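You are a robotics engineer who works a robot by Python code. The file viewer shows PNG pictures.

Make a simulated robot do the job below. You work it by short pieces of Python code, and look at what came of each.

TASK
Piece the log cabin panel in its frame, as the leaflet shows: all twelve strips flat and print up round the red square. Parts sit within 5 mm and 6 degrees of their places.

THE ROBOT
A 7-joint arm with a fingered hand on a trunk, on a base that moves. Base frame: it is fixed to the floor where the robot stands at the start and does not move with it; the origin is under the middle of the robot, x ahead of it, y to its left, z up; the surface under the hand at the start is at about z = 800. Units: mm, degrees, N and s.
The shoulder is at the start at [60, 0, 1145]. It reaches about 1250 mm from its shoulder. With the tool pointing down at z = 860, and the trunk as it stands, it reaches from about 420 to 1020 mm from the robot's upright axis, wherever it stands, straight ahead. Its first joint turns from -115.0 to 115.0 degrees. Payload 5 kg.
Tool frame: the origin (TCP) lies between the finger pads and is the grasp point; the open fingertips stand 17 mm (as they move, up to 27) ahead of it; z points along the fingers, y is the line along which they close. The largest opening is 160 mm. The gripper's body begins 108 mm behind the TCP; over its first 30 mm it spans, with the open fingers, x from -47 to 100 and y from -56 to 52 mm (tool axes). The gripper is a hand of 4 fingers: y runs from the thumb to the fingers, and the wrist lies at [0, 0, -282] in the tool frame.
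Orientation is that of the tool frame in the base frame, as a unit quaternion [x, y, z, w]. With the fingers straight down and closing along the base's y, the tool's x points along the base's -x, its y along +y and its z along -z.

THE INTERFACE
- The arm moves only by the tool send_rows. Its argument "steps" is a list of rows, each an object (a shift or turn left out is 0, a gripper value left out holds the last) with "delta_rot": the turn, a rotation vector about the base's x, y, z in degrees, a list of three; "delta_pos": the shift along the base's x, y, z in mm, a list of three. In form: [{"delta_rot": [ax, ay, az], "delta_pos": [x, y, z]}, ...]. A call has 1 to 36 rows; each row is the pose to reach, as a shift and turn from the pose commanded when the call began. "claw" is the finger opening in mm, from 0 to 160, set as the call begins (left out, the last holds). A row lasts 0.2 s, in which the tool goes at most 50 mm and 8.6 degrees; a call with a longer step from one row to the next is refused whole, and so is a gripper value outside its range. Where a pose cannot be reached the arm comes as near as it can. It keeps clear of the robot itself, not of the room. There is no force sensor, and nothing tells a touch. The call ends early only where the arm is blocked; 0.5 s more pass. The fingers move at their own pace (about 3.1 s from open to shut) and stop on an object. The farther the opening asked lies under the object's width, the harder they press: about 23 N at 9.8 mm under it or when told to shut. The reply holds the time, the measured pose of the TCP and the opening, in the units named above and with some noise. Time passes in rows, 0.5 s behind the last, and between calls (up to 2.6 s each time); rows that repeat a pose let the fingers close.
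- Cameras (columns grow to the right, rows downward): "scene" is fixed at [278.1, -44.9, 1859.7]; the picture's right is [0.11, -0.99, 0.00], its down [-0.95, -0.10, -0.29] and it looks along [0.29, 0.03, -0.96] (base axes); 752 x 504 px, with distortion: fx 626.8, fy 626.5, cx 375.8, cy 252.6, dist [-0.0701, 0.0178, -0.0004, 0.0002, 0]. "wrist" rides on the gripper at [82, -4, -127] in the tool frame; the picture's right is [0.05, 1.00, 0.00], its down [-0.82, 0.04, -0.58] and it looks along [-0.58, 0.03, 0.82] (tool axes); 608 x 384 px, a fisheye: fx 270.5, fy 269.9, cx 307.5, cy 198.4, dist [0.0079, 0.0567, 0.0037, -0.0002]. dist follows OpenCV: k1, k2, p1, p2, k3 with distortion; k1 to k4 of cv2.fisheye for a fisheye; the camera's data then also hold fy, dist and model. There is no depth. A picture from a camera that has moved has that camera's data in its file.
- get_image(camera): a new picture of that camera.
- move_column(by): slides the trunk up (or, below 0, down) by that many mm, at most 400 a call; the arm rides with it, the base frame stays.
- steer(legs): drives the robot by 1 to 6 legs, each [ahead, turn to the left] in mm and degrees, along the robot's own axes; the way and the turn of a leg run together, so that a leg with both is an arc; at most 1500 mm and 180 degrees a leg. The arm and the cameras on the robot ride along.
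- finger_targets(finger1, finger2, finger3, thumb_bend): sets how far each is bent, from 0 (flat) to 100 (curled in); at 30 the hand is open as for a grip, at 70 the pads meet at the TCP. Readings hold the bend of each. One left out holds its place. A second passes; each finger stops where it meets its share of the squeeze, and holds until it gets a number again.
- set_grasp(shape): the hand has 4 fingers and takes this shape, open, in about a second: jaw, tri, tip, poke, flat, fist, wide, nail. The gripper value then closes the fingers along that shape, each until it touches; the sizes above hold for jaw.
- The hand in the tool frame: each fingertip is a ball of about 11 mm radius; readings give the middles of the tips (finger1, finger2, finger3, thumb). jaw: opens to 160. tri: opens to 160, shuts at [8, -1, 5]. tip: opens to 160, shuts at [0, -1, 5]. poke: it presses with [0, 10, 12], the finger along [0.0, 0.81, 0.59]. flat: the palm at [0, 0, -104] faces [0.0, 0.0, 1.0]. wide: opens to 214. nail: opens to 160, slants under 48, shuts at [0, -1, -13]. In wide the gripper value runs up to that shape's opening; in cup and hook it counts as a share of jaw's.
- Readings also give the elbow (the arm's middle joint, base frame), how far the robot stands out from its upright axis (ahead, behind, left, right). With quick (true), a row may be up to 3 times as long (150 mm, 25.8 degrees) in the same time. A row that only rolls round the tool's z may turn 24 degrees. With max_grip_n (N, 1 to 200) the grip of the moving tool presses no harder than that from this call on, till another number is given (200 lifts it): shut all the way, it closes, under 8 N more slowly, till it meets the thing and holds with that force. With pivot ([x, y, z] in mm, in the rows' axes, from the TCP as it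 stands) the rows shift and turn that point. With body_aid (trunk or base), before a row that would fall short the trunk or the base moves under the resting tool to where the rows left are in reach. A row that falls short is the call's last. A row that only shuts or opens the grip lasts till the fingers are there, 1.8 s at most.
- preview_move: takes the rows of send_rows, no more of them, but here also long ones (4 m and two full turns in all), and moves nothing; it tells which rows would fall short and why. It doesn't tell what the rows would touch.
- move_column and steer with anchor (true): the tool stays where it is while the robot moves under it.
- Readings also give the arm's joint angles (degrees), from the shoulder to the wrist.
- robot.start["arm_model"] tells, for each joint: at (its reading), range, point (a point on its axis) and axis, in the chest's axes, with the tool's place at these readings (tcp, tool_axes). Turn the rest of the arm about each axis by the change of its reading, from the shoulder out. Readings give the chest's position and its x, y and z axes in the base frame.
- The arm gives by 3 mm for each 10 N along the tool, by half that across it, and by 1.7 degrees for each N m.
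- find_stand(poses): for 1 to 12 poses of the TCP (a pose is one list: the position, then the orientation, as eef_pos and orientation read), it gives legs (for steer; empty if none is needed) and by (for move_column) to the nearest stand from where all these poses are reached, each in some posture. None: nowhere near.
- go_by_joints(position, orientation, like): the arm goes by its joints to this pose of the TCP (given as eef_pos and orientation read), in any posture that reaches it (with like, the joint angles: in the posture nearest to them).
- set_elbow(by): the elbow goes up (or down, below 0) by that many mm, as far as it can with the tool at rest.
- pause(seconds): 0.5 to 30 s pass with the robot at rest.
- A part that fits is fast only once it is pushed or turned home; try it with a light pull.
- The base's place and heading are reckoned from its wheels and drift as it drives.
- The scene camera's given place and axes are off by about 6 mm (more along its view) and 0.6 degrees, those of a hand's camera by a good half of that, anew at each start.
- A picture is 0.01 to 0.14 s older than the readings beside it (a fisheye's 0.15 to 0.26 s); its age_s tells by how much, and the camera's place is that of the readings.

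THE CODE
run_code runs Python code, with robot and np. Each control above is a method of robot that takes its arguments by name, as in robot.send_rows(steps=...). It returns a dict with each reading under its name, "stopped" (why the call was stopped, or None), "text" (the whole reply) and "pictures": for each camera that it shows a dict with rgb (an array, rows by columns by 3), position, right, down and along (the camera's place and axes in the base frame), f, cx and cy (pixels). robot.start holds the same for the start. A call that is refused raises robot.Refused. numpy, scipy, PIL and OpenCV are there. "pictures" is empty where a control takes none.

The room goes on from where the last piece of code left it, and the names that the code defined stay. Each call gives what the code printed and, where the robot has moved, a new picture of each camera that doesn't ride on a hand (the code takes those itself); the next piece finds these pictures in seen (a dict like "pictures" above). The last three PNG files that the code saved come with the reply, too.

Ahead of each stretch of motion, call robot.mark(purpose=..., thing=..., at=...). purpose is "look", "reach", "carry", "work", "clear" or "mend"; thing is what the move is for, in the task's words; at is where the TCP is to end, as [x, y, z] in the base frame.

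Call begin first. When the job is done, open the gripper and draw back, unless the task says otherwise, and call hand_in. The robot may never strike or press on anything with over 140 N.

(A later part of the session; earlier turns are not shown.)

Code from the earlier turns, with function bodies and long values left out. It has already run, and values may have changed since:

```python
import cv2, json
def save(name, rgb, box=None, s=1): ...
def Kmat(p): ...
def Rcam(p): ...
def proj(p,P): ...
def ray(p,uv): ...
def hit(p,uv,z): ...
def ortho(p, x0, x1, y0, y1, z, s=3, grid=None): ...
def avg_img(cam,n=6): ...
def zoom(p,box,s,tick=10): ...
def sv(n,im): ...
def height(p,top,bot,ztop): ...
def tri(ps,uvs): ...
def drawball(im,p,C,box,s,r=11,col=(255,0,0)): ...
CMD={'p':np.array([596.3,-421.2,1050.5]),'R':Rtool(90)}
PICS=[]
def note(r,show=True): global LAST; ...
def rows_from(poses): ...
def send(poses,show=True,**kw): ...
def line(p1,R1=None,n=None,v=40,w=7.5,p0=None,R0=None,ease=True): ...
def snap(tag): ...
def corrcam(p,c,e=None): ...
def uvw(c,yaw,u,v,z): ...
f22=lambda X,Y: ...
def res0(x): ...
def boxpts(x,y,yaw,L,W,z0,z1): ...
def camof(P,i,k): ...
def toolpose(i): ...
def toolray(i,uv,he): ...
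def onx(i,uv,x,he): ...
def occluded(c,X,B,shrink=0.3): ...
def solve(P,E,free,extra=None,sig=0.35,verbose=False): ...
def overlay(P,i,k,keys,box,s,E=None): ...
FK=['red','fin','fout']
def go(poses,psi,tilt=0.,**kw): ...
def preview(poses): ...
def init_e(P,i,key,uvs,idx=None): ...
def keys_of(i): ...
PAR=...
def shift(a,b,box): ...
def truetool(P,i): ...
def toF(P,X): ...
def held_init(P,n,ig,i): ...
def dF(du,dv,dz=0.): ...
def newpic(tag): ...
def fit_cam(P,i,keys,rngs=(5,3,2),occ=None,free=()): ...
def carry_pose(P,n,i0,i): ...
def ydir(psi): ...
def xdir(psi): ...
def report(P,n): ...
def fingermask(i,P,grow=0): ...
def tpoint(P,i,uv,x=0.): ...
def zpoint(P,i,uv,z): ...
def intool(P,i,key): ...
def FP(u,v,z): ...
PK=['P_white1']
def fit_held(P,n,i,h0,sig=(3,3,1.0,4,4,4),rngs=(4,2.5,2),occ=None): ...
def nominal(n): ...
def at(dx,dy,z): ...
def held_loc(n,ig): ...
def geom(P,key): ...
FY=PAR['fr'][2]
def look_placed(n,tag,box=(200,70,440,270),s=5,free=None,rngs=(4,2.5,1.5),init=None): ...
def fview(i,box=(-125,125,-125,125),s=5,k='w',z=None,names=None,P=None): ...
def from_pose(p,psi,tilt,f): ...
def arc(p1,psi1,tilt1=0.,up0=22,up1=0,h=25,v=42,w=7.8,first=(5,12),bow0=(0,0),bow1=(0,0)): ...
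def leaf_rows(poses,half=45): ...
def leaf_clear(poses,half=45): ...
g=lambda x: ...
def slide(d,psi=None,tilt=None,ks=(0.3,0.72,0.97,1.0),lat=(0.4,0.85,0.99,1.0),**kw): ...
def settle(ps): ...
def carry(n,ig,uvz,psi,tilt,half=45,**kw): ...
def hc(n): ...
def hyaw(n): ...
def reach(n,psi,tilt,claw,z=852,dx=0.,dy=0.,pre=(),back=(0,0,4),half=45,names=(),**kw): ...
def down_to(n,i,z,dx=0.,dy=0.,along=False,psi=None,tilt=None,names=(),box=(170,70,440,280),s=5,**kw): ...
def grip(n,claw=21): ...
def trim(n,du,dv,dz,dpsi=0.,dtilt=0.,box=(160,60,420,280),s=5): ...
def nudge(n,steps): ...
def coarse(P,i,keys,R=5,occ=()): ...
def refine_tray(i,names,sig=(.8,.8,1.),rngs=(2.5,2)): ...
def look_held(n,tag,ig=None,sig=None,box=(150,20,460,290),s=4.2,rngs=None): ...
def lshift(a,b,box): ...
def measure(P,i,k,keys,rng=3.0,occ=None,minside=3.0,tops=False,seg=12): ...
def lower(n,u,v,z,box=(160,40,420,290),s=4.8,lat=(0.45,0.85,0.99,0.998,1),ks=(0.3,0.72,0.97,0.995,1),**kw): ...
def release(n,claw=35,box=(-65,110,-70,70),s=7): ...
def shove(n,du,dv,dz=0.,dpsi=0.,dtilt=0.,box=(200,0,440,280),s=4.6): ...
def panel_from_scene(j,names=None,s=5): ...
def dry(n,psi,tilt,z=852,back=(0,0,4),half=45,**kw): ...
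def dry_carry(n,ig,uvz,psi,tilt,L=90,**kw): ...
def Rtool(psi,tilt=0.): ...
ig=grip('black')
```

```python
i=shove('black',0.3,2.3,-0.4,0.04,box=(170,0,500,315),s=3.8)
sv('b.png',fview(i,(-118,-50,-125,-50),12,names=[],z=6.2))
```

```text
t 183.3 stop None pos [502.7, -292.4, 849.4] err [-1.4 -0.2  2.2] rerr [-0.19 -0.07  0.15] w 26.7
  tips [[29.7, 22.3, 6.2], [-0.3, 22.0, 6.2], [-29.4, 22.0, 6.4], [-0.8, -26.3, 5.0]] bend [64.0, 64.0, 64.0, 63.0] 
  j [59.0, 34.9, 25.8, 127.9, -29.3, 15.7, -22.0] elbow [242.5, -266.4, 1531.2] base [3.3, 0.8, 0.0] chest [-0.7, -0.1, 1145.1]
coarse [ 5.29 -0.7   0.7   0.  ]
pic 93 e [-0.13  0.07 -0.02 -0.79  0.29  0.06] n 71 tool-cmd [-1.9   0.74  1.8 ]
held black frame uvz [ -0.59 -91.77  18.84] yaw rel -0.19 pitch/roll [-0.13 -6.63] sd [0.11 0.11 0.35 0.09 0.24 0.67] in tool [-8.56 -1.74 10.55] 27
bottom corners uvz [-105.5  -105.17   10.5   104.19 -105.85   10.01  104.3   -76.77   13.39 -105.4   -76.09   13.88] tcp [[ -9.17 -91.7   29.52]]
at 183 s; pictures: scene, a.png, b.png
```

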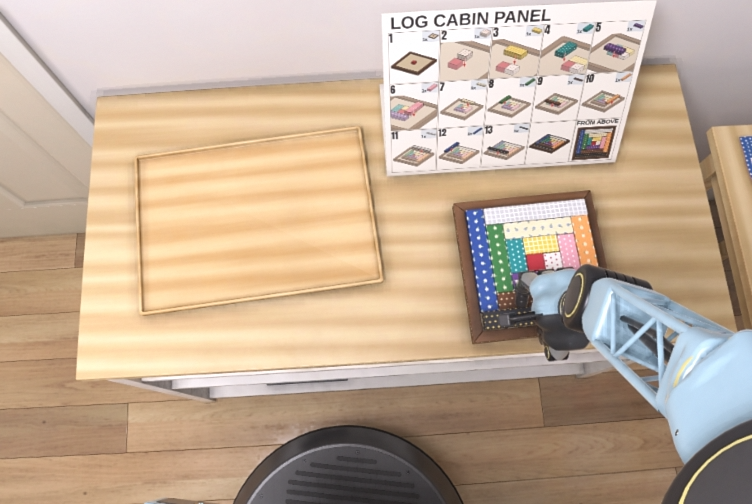

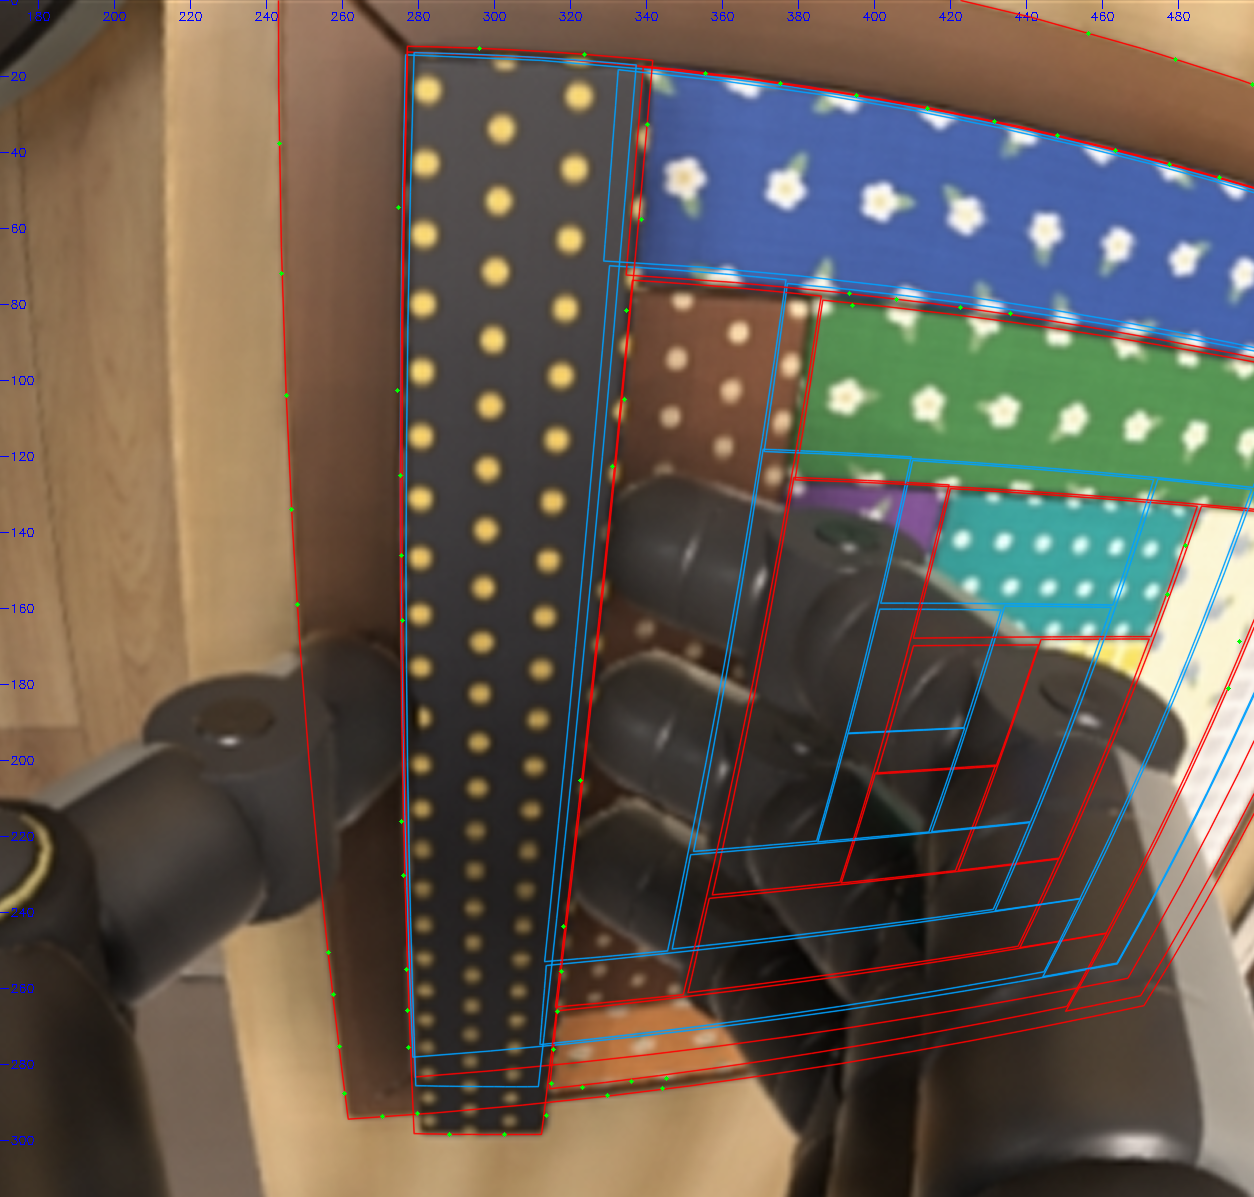

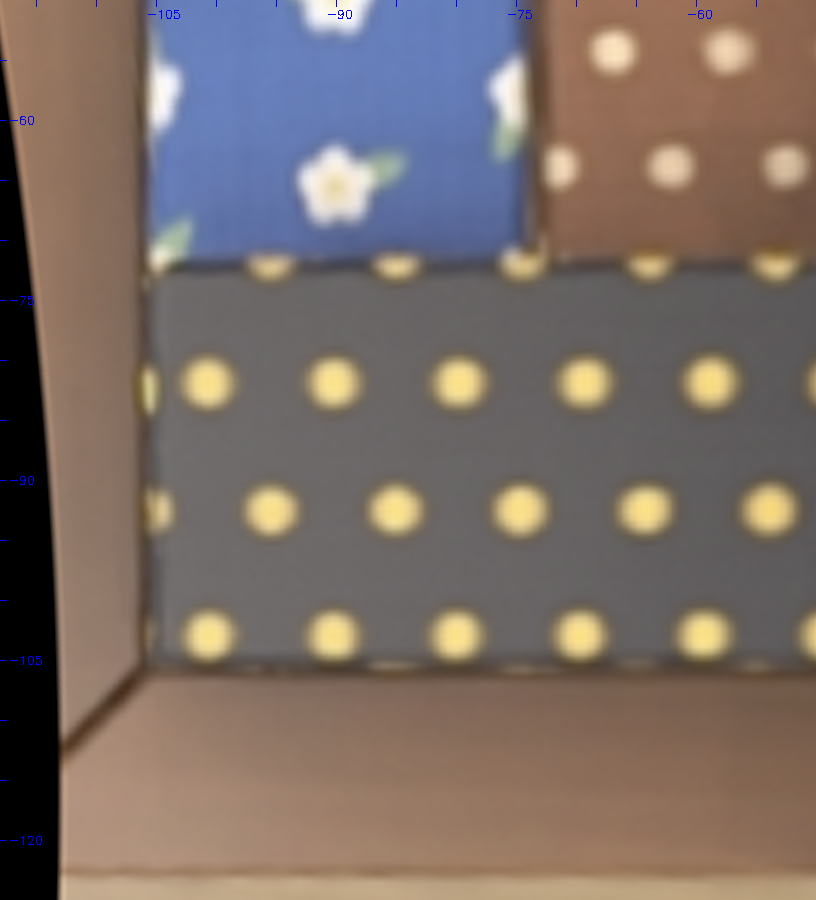

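```python
def dots(k):
    im=PICS[k]['w']['rgb'].astype(float); y=(im[...,0]+im[...,1])/2-im[...,2]*0.6
    out=[]
    for (x0,y0) in DOT0:
        xi,yi=int(round(x0)),int(round(y0)); w=y[yi-4:yi+5,xi-4:xi+5]; w=np.clip(w-(w.min()+0.4*(w.max()-w.min())),0,None)
        Y,X=np.mgrid[-4:5,-4:5]; out.append((xi+(w*X).sum()/w.sum(),yi+(w*Y).sum()/w.sum()))
    return np.array(out)
DOT0=[(170+x/3.8,y/3.8) for x,y in [(502,128),(499,201),(495,271),(493,339),(490,405),(488,468),(486,528),(484,586),(482,641),(480,693),(479,742),(477,788),(476,830),(475,870),(474,907),(473,942),(473,975),(472,1005)]]
d0=dots(90)
for k in (91,92,93):
    d=dots(k)-d0; print(k,'near',d[:5].mean(0).round(2),'mid',d[6:11].mean(0).round(2),'far',d[-5:].mean(0).round(2))
h,loc=held_init(PAR,'black',90,93); PAR['H_black']=h
print(toF(PAR,h[:3]),hyaw('black'),h[4:],toF(PAR,geom(PAR,'H_black'))[4:].round(2))
sv('b.png',overlay(PAR,93,'w',['H_black'],(255,0,365,70),12,[]))
```

```text
91 near [0.5  0.13] mid [0.31 0.16] far [0.13 0.09]
92 near [0.47 0.14] mid [0.28 0.17] far [0.11 0.11]
93 near [0.02 0.16] mid [-0.07  0.22] far [-0.16  0.07]
[[  0.22 -90.98  17.93]] 0.04381796703452778 [ 0.07 -6.7 ] [[-104.61 -104.78    9.2 ]
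 [ 105.09 -104.62    9.46]
 [ 105.06  -75.55   12.88]
 [-104.63  -75.71   12.62]]
at 183 s; pictures: b.png
```

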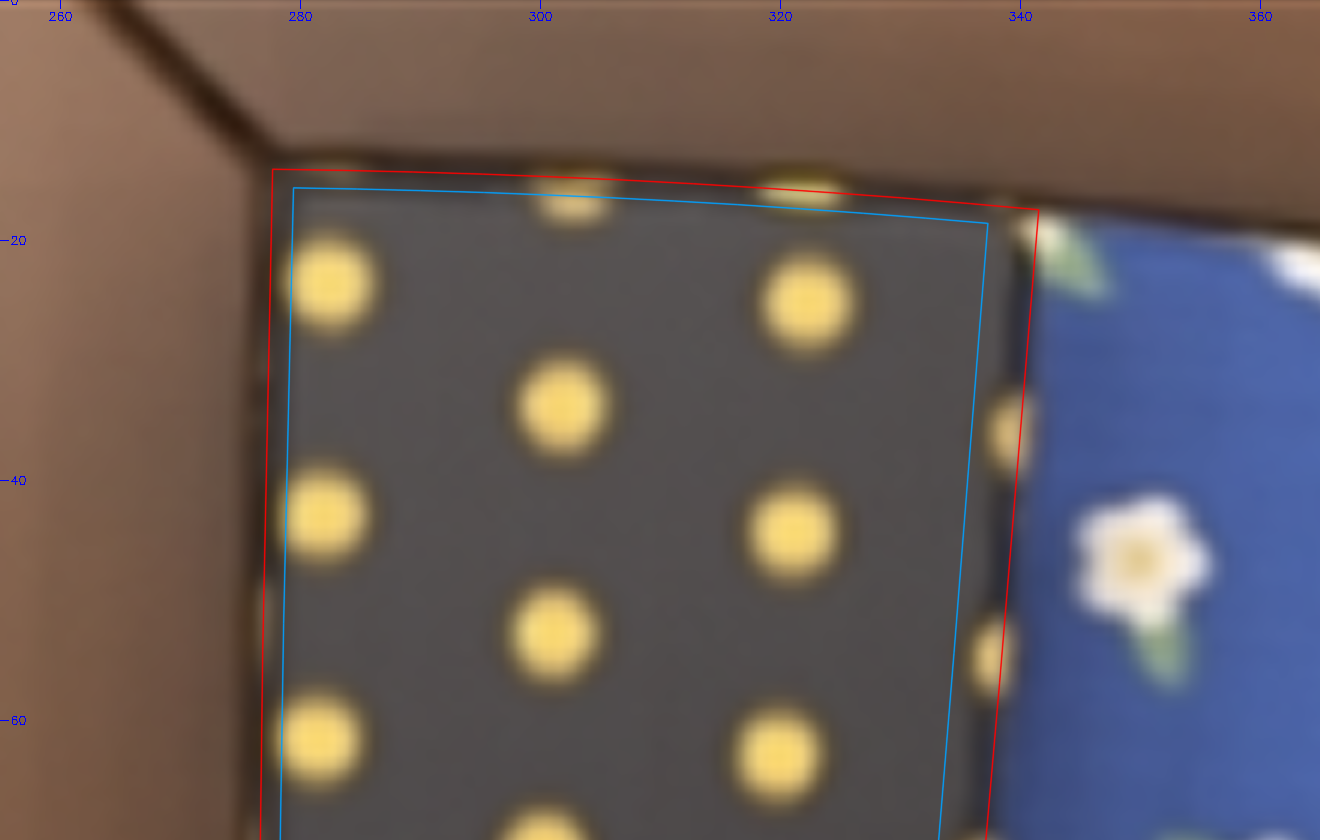

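```python
i=release('black',box=(-120,125,-130,20),s=5.5)
sv('a.png',overlay(PAR,i,'w',FK+['P_black'],(170,0,500,315),3.8,[]))
```

```text
t 184.8 stop None pos [502.8, -291.2, 848.0] err [-1.3  1.   0.8] rerr [-0.28  0.01  0.14] w 35.1
  tips [[29.8, 28.6, 5.5], [-0.2, 28.7, 5.7], [-30.2, 28.7, 5.9], [0.4, -29.1, 3.8]] bend [61.0, 61.0, 61.0, 61.0] 
  j [58.9, 35.0, 25.7, 127.9, -29.3, 15.7, -21.9] elbow [242.5, -266.4, 1531.2] base [3.3, 0.8, 0.0] chest [-0.7, -0.1, 1145.1]
pic 94 e [-0.01  0.06 -0.07 -1.13  0.3   0.58] n 70 tool-cmd [-1.94  0.64  0.95]
at 185 s; pictures: scene, c.png, a.png
```

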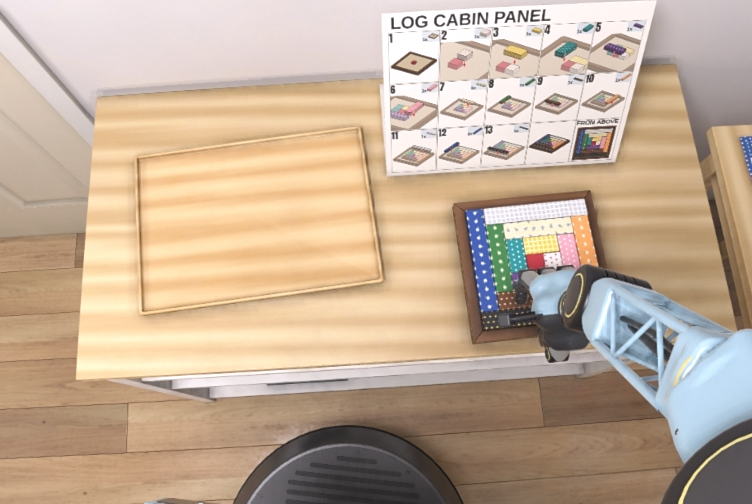

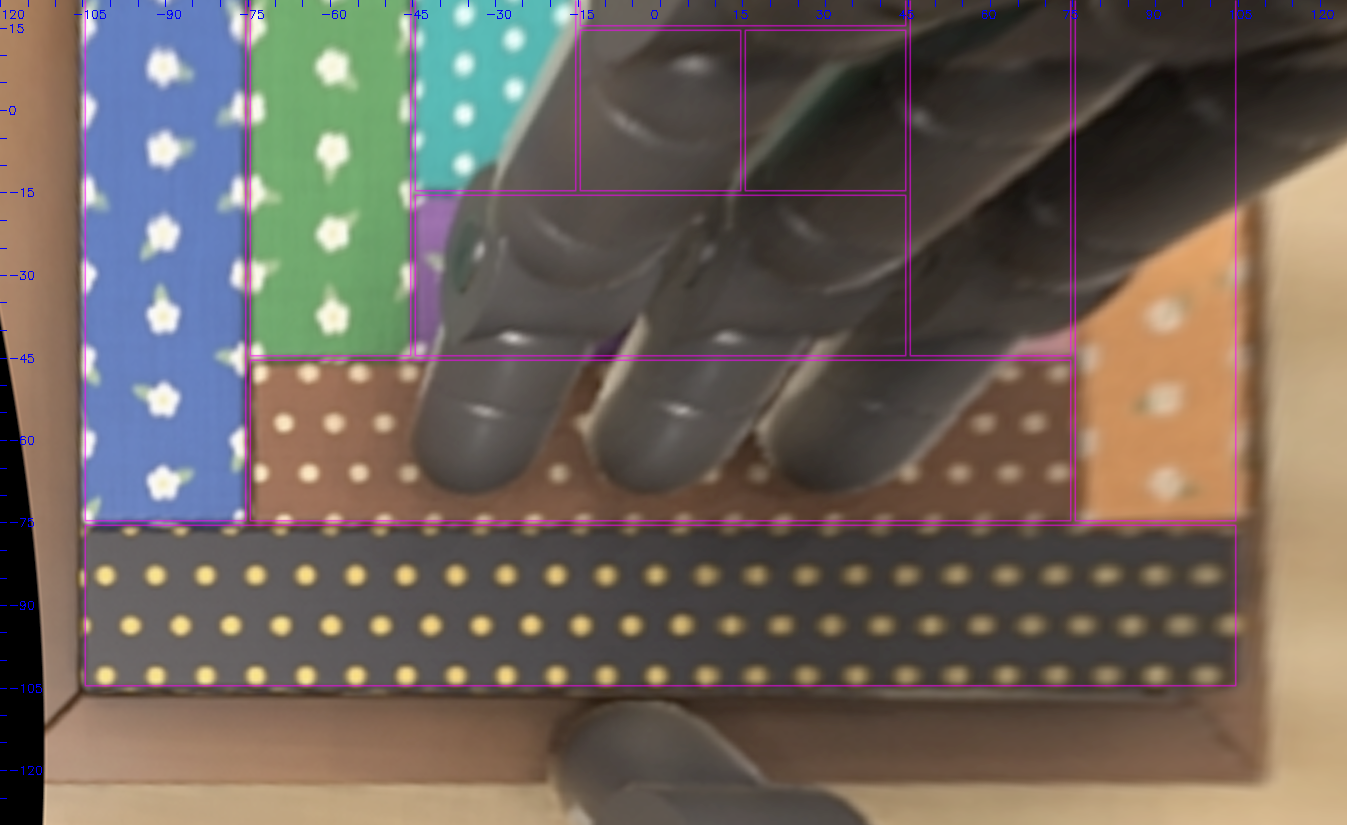

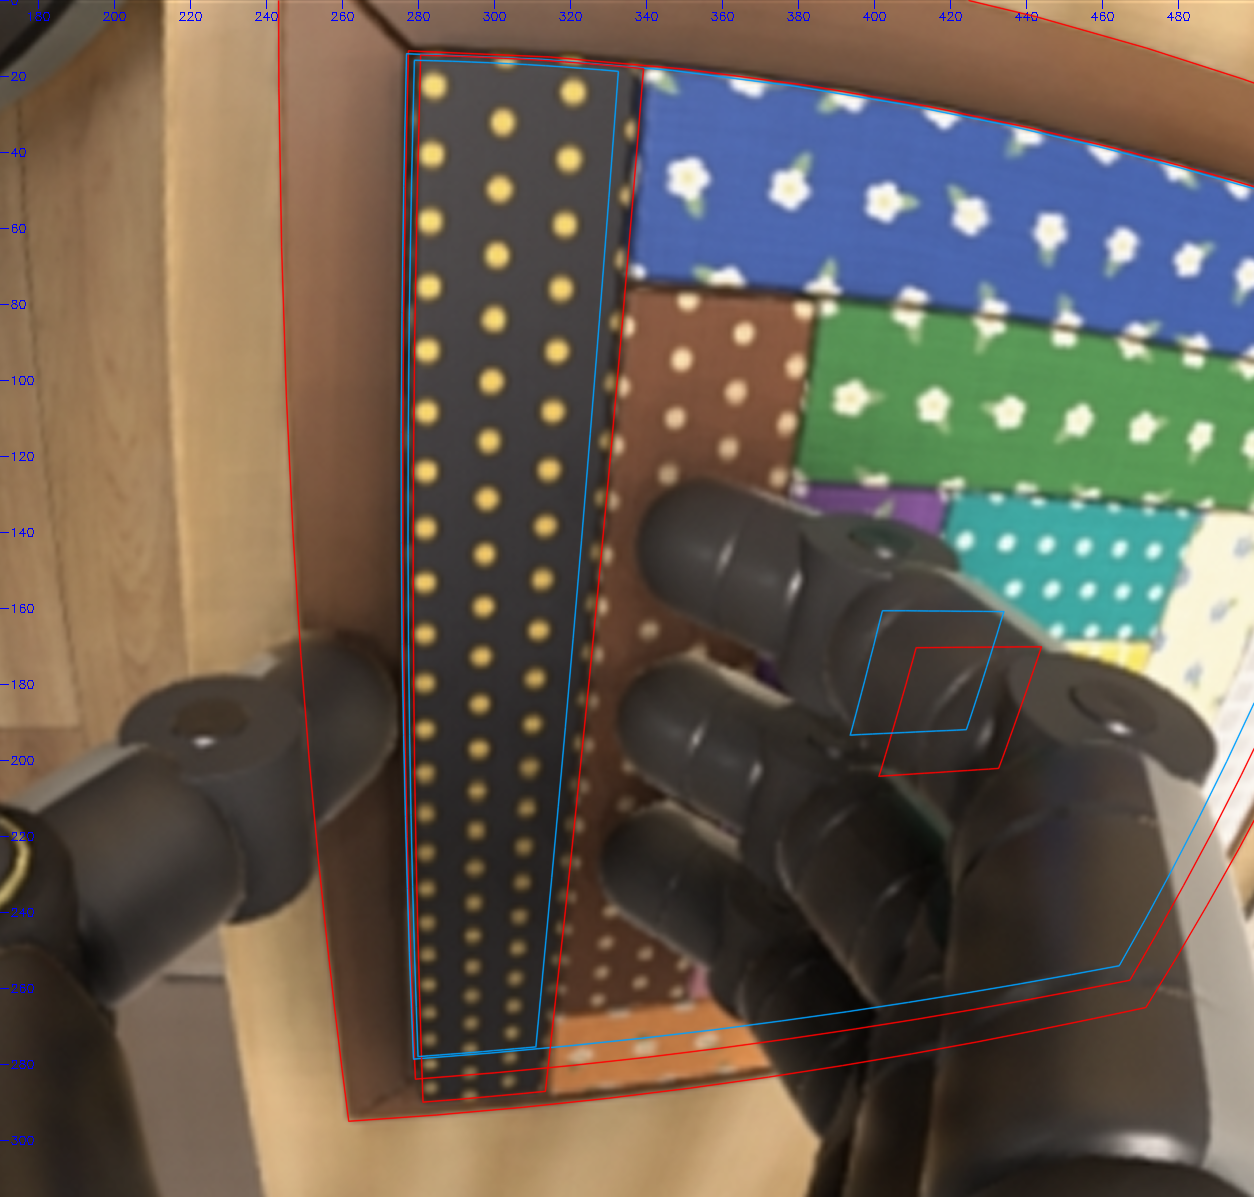

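```python
PAR['P_black']=np.r_[FP(0,-90.3,0)[:2],PAR['P_black'][2]]
p0=CMD['p'].copy(); psi0=CMD['psi']; t0=CMD['tilt']
END=np.array([500.,10.,990.])
up=[(p0+[0,0,6],Rtool(psi0,t0)),(p0+[0,1,22],Rtool(psi0,t0)),(p0+[0,5,50],Rtool(psi0,t0*0.8)),(p0+[0,13,76],Rtool(psi0,t0*0.6)),(p0+[0,17,84],Rtool(psi0,t0*0.55)),(p0+[0,17.2,84.3],Rtool(psi0,t0*0.55))]
r=robot.preview_move(steps=rows_from(up)); assert 'every row' in r['text'],r['text']
robot.mark(purpose='clear',thing='log cabin panel',at=[float(x) for x in END])
go(up,psi0,t0*0.55)
iw=newpic('lifted')
p1=CMD['p'].copy(); t1=CMD['tilt']; ks=[0.07,0.2,0.35,0.5,0.65,0.79,0.91,0.98,1.0]
ps=[(p1+(END-p1)*[k,k,1-(1-k)**2],Rtool(psi0,t1*(1-k))) for k in ks]
r=robot.preview_move(steps=rows_from(ps)); assert 'every row' in r['text'],r['text']
go(ps,psi0,0.,claw=90)
i=newpic('end')
coarse(PAR,iw,FK+PK,R=3.5); fit_cam(PAR,iw,FK+PK,rngs=(2.5,2,1.5))
sv('a.png',fview(iw,(-130,130,-130,130),4.4))
sv('b.png',fview(i,(-130,130,-130,130),4.4,k='s'))
S=PICS[i]['s']['rgb']
sv('c.png',cv2.resize(np.clip(S[0:350,370:670],0,255).astype(np.uint8),None,fx=3.6,fy=3.6,interpolation=cv2.INTER_CUBIC))
```

```text
t 186.2 stop None pos [503.9, -274.9, 931.5] err [-0.2  0.1 -0. ] rerr [-0.22 -0.37 -0.03] w 35.7
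  tips [[29.8, 28.6, 5.5], [-0.2, 28.7, 5.7], [-29.9, 27.8, 5.7], [0.1, -30.2, 3.8]] bend [61.0, 61.0, 61.0, 61.0] 
  j [62.1, 26.5, 33.1, 126.8, -22.7, 28.4, -24.1] elbow [197.7, -212.1, 1578.8] base [3.3, 0.8, 0.0] chest [-0.6, -0.0, 1145.0]
t 188.4 stop None pos [500.1, 9.1, 988.7] err [ 0.1 -0.9 -1.3] rerr [ 0.03 -0.32 -0.19] w 89.5
  tips [[30.0, 54.8, 7.1], [0.3, 55.2, 6.3], [-29.4, 55.4, 5.8], [-0.6, -56.4, 4.2]] bend [48.0, 48.0, 48.0, 48.0] 
  j [37.1, 15.1, 42.2, 133.9, -17.2, 35.8, 6.8] elbow [207.7, -71.5, 1621.9] base [3.3, 0.8, 0.0] chest [-0.5, -0.3, 1145.2]
coarse [ 4.62 -0.7  -2.8  -2.  ]
pic 95 e [ 0.06  0.04  0.09 -0.37 -2.65 -2.68] n 98 tool-cmd [-1.73 -2.24 -2.06]
at 188 s; pictures: scene, a.png, b.png, c.png
```

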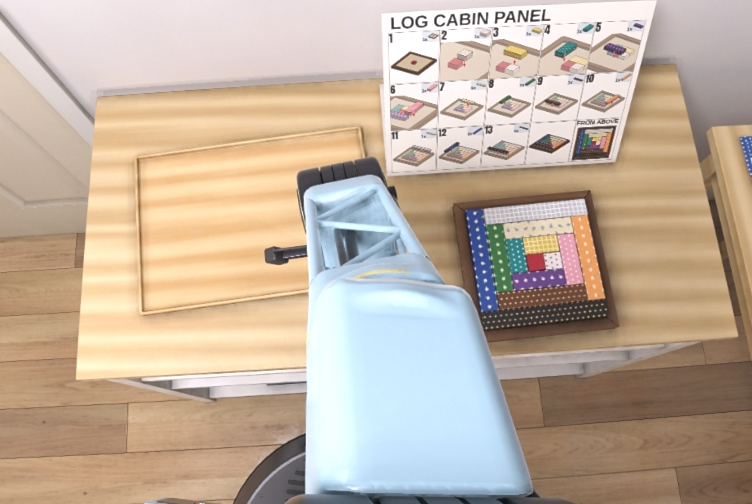

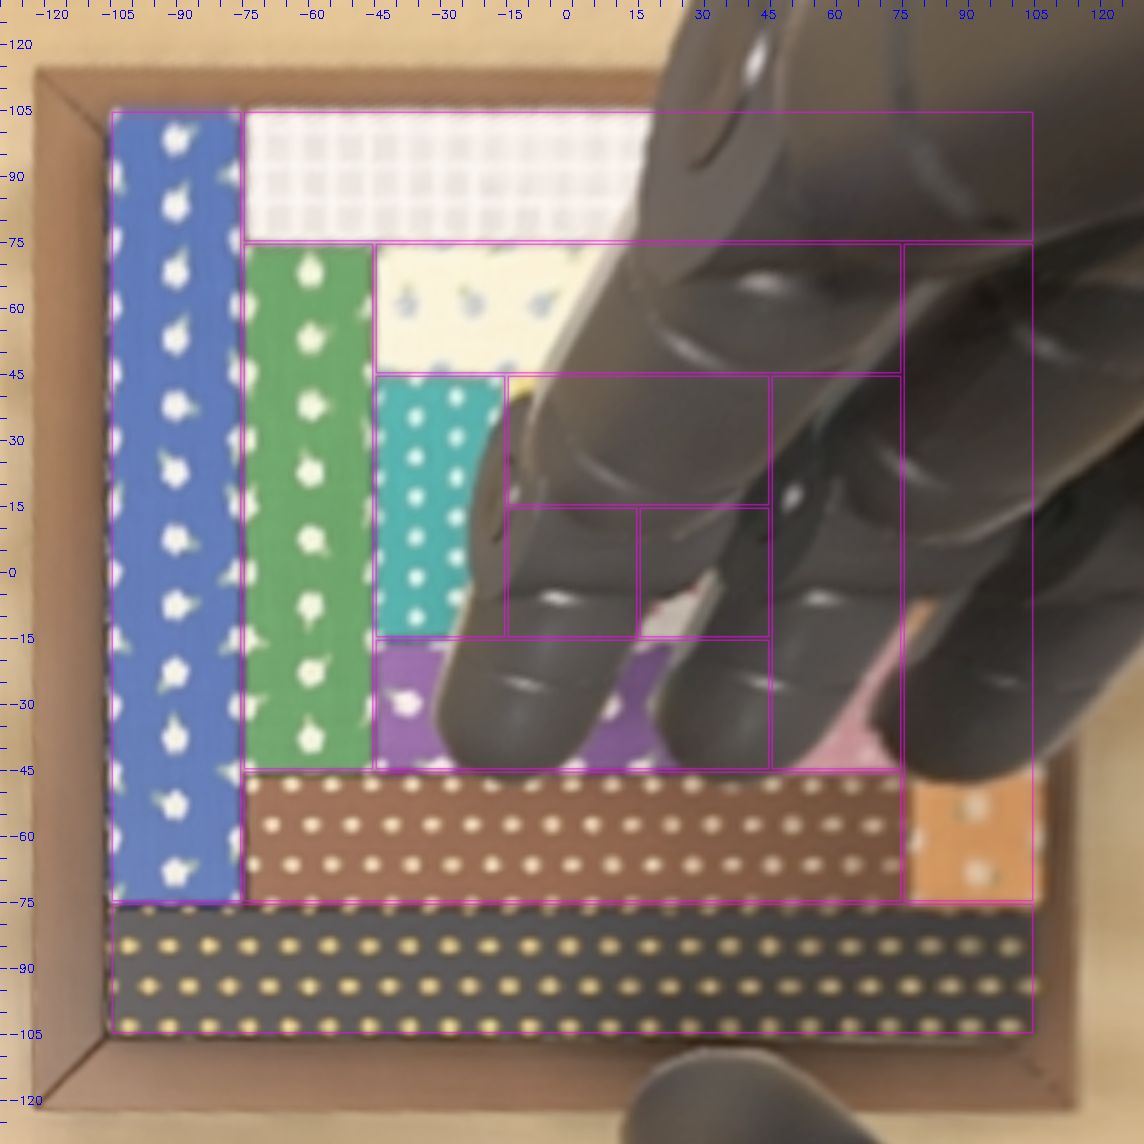

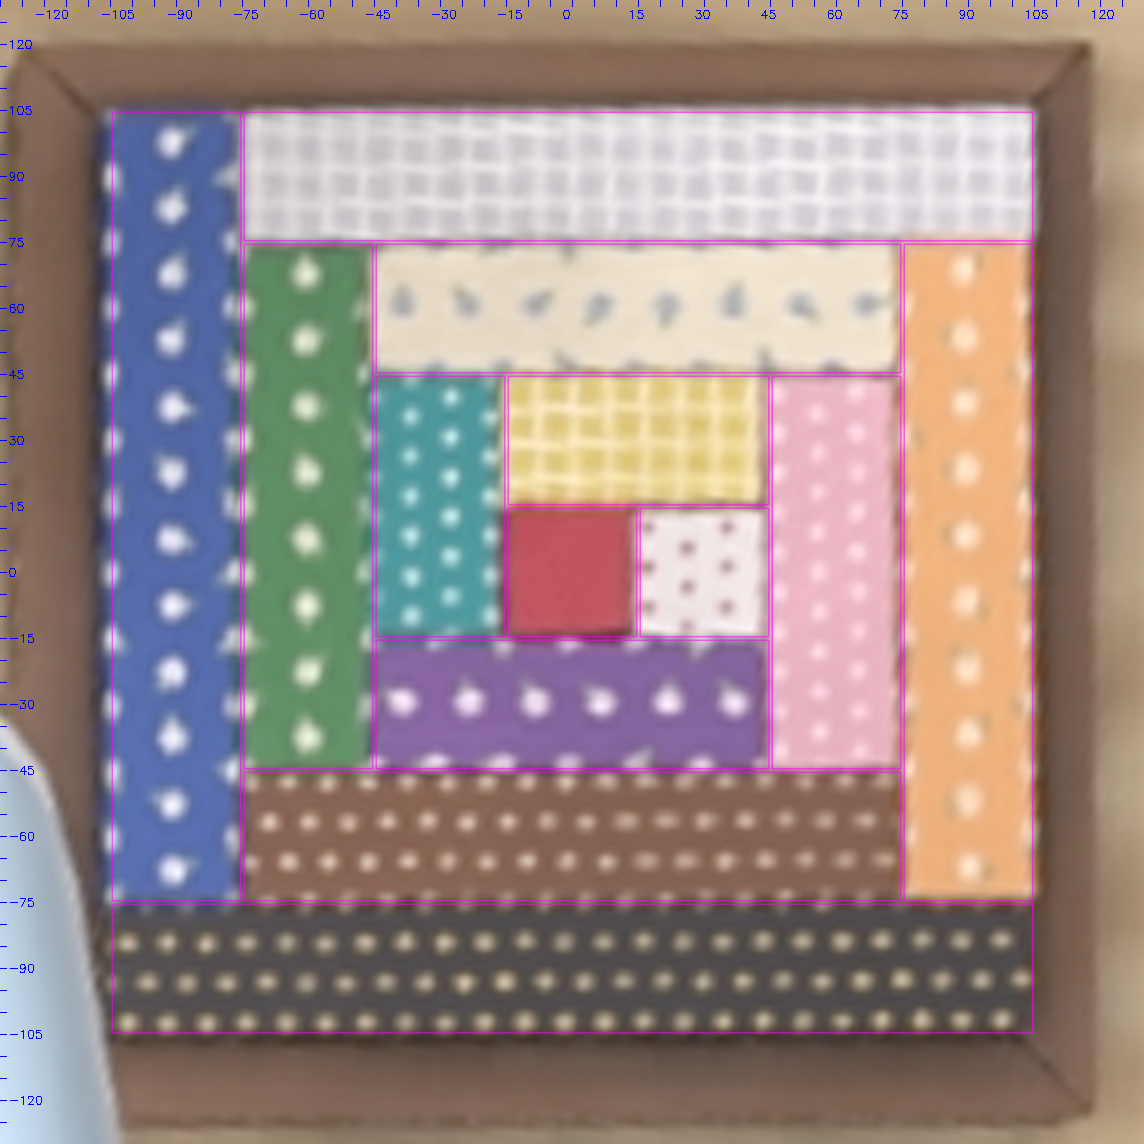

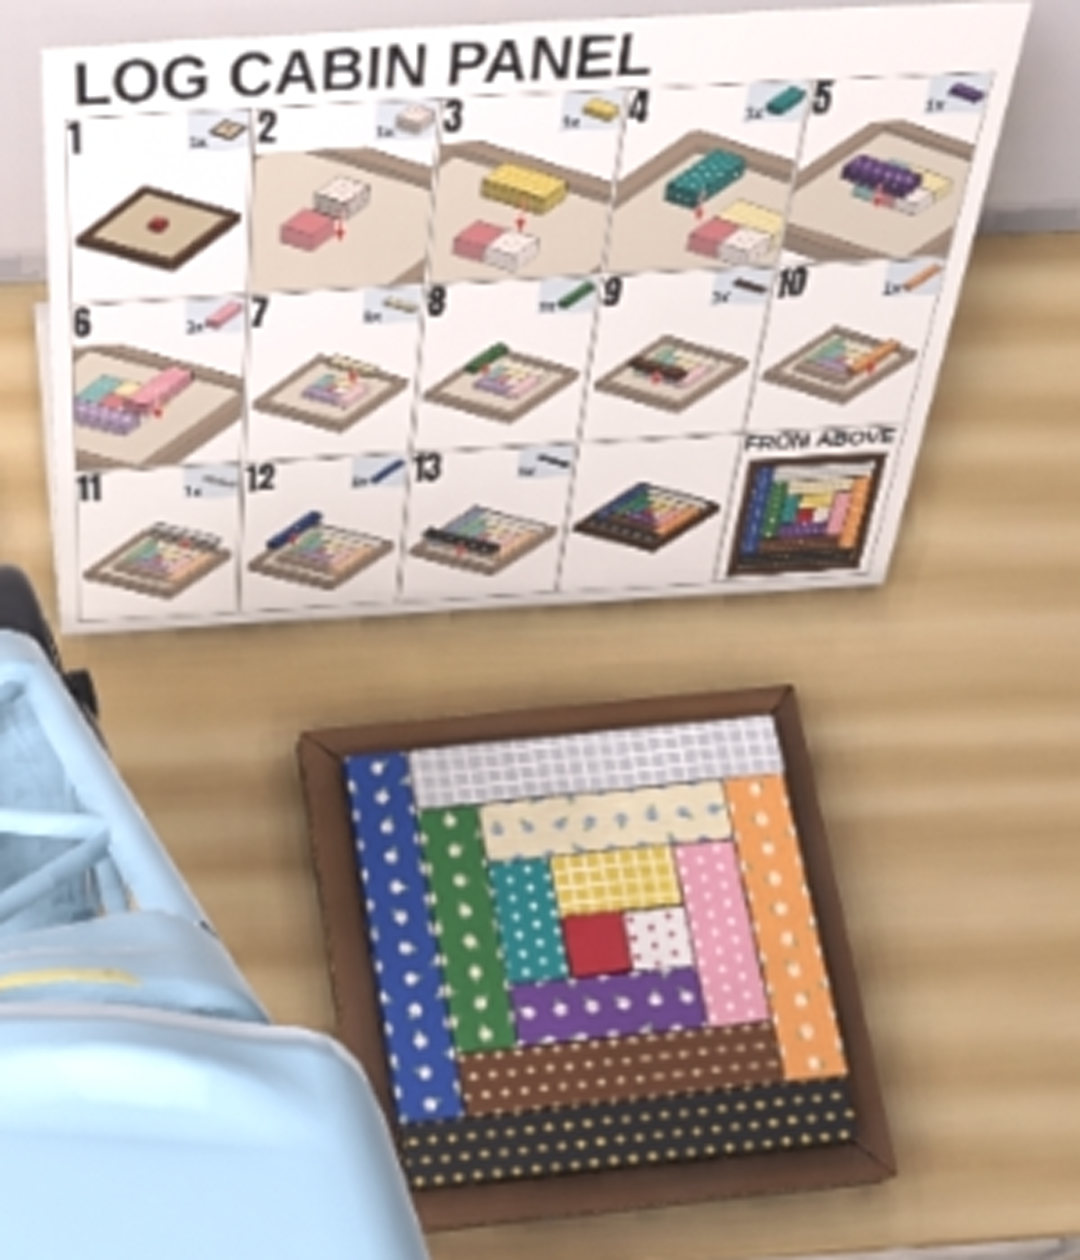

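```python
coarse(PAR,96,FK+PK,R=3.5); fit_cam(PAR,96,FK+PK,rngs=(2.5,2,1.5))
W=PICS[96]['w']['rgb']; c=camof(PAR,96,'w'); uv=proj(c,np.array([FP(0,0,833.)])); print(uv)
x0,y0=int(uv[0,0])-80,int(uv[0,1])-60
sv('a.png',cv2.resize(np.clip(W[max(y0,0):y0+120,x0:x0+160],0,255).astype(np.uint8),None,fx=8,fy=8,interpolation=cv2.INTER_CUBIC))
def patch(k,cam,box,z,s=3):
    c=camof(PAR,k,cam); u0,u1,v0,v1=box
    U,V=np.meshgrid(np.arange(u0,u1,1/s),np.arange(v0,v1,1/s)); a=np.radians(PAR['fr'][2])
    X=PAR['fr'][0]+U*np.sin(a)+V*np.cos(a); Y=PAR['fr'][1]-U*np.cos(a)+V*np.sin(a)
    uv=proj(c,np.stack([X,Y,np.full_like(X,PAR['frd'][3]+z)],-1)).reshape(U.shape+(2,)).astype(np.float32)
    g=cv2.remap(np.float32(c['rgb']).mean(2),uv[...,0],uv[...,1],cv2.INTER_CUBIC)
    g=cv2.GaussianBlur(g,(0,0),s*0.8)-cv2.GaussianBlur(g,(0,0),s*4); return (g-g.mean())/g.std()
def sweep(k1,c1,k2,c2,box):
    zs=np.arange(9,20,.1); sc=[(patch(k1,c1,box,z)*patch(k2,c2,box,z)).mean() for z in zs]; return round(float(zs[np.argmax(sc)]),1),round(float(max(sc)),2)
for nm,box in [('orange near',(81,100,-72,-47)),('brown right',(45,72,-71,-52)),('brown mid',(-10,20,-72,-62)),('brown left',(-72,-48,-71,-50)),('black right',(72,102,-99,-79)),('black mid',(-15,15,-99,-79)),('black left',(-102,-72,-99,-79)),('blue near',(-100,-80,-72,-45))]:
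    print(nm,'94w-96s',sweep(94,'w',96,'s',box),'95w-96s',sweep(95,'w',96,'s',box),'94w-95w',sweep(94,'w',95,'w',box))
for nm,box in [('orange far',(81,100,30,72)),('white6 right',(70,100,79,101)),('white6 mid',(-20,10,79,101)),('white6 left',(-70,-40,79,101)),('cream',(-42,5,50,70))]:
    print(nm,'76w-96s',sweep(76,'w',96,'s',box))
```

```text
coarse [ 4.44  3.5  -2.8   0.  ]
pic 96 e [ 0.19  0.26 -0.15 -0.04  1.21  1.14] n 137 tool-cmd [ 0.37 -0.24  1.09]
[[315.35 286.29]]
orange near 94w-96s (15.6, 0.9) 95w-96s (17.5, 0.63) 94w-95w (12.7, 0.77)
brown right 94w-96s (15.5, 0.71) 95w-96s (17.9, 0.78) 94w-95w (13.9, 0.8)
brown mid 94w-96s (17.3, 0.4) 95w-96s (19.6, 0.92) 94w-95w (18.0, 0.39)
brown left 94w-96s (13.5, 0.92) 95w-96s (9.0, 0.85) 94w-95w (16.3, 0.97)
black right 94w-96s (15.7, 0.82) 95w-96s (18.0, 0.83) 94w-95w (13.9, 0.94)
black mid 94w-96s (16.4, 0.89) 95w-96s (19.9, 0.94) 94w-95w (14.9, 0.95)
black left 94w-96s (12.1, 0.94) 95w-96s (16.0, 0.9) 94w-95w (16.9, 0.99)
blue near 94w-96s (12.9, 0.97) 95w-96s (9.9, 0.97) 94w-95w (15.8, 1.0)
orange far 76w-96s (15.6, 0.65)
white6 right 76w-96s (14.0, 0.71)
white6 mid 76w-96s (13.6, 0.8)
white6 left 76w-96s (13.6, 0.78)
cream 76w-96s (14.5, 0.88)
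at 188 s; pictures: a.png
```

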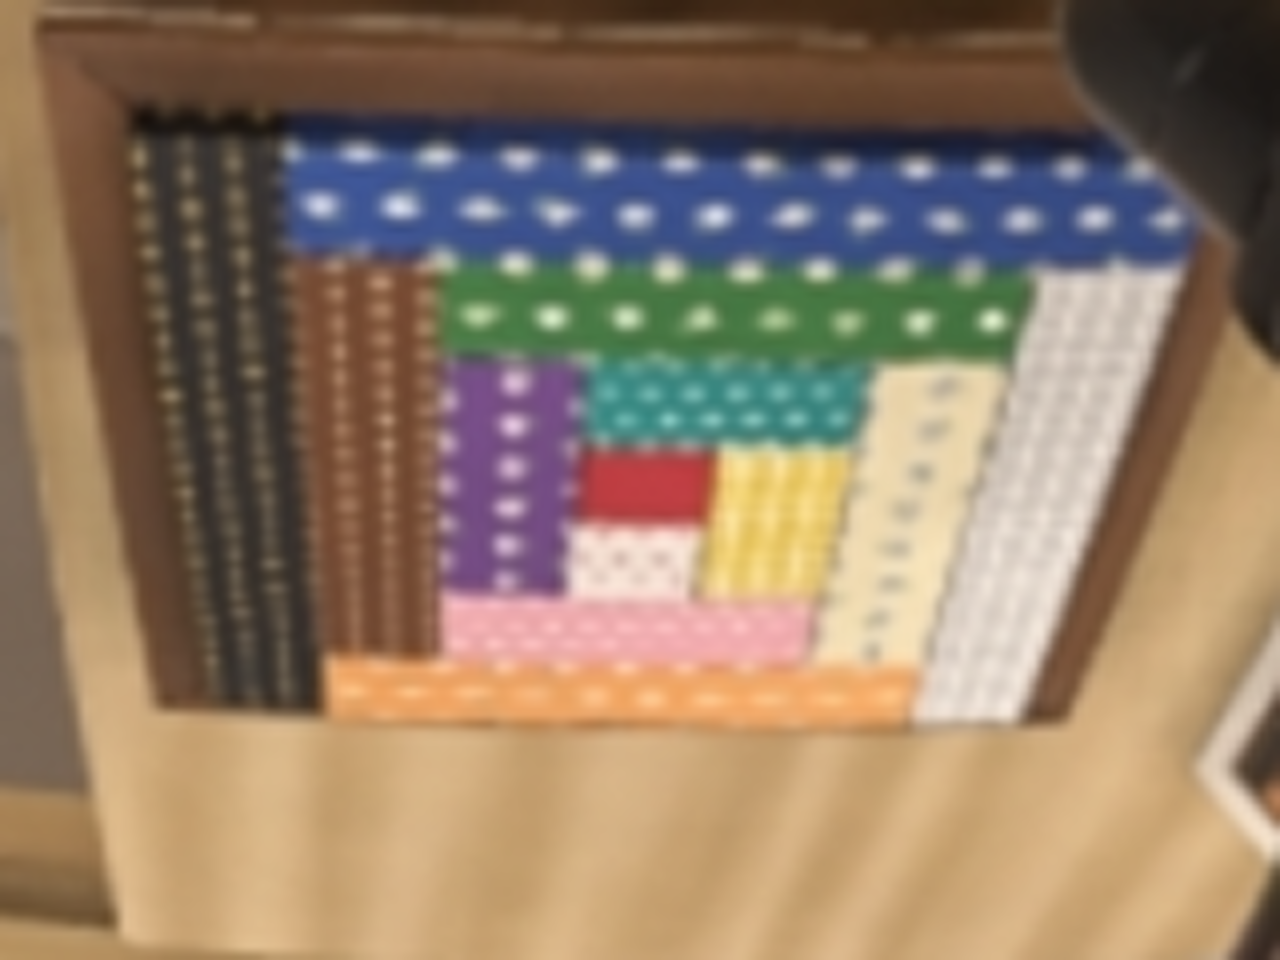

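Request:
hand_in()

```text
Handed in.
```

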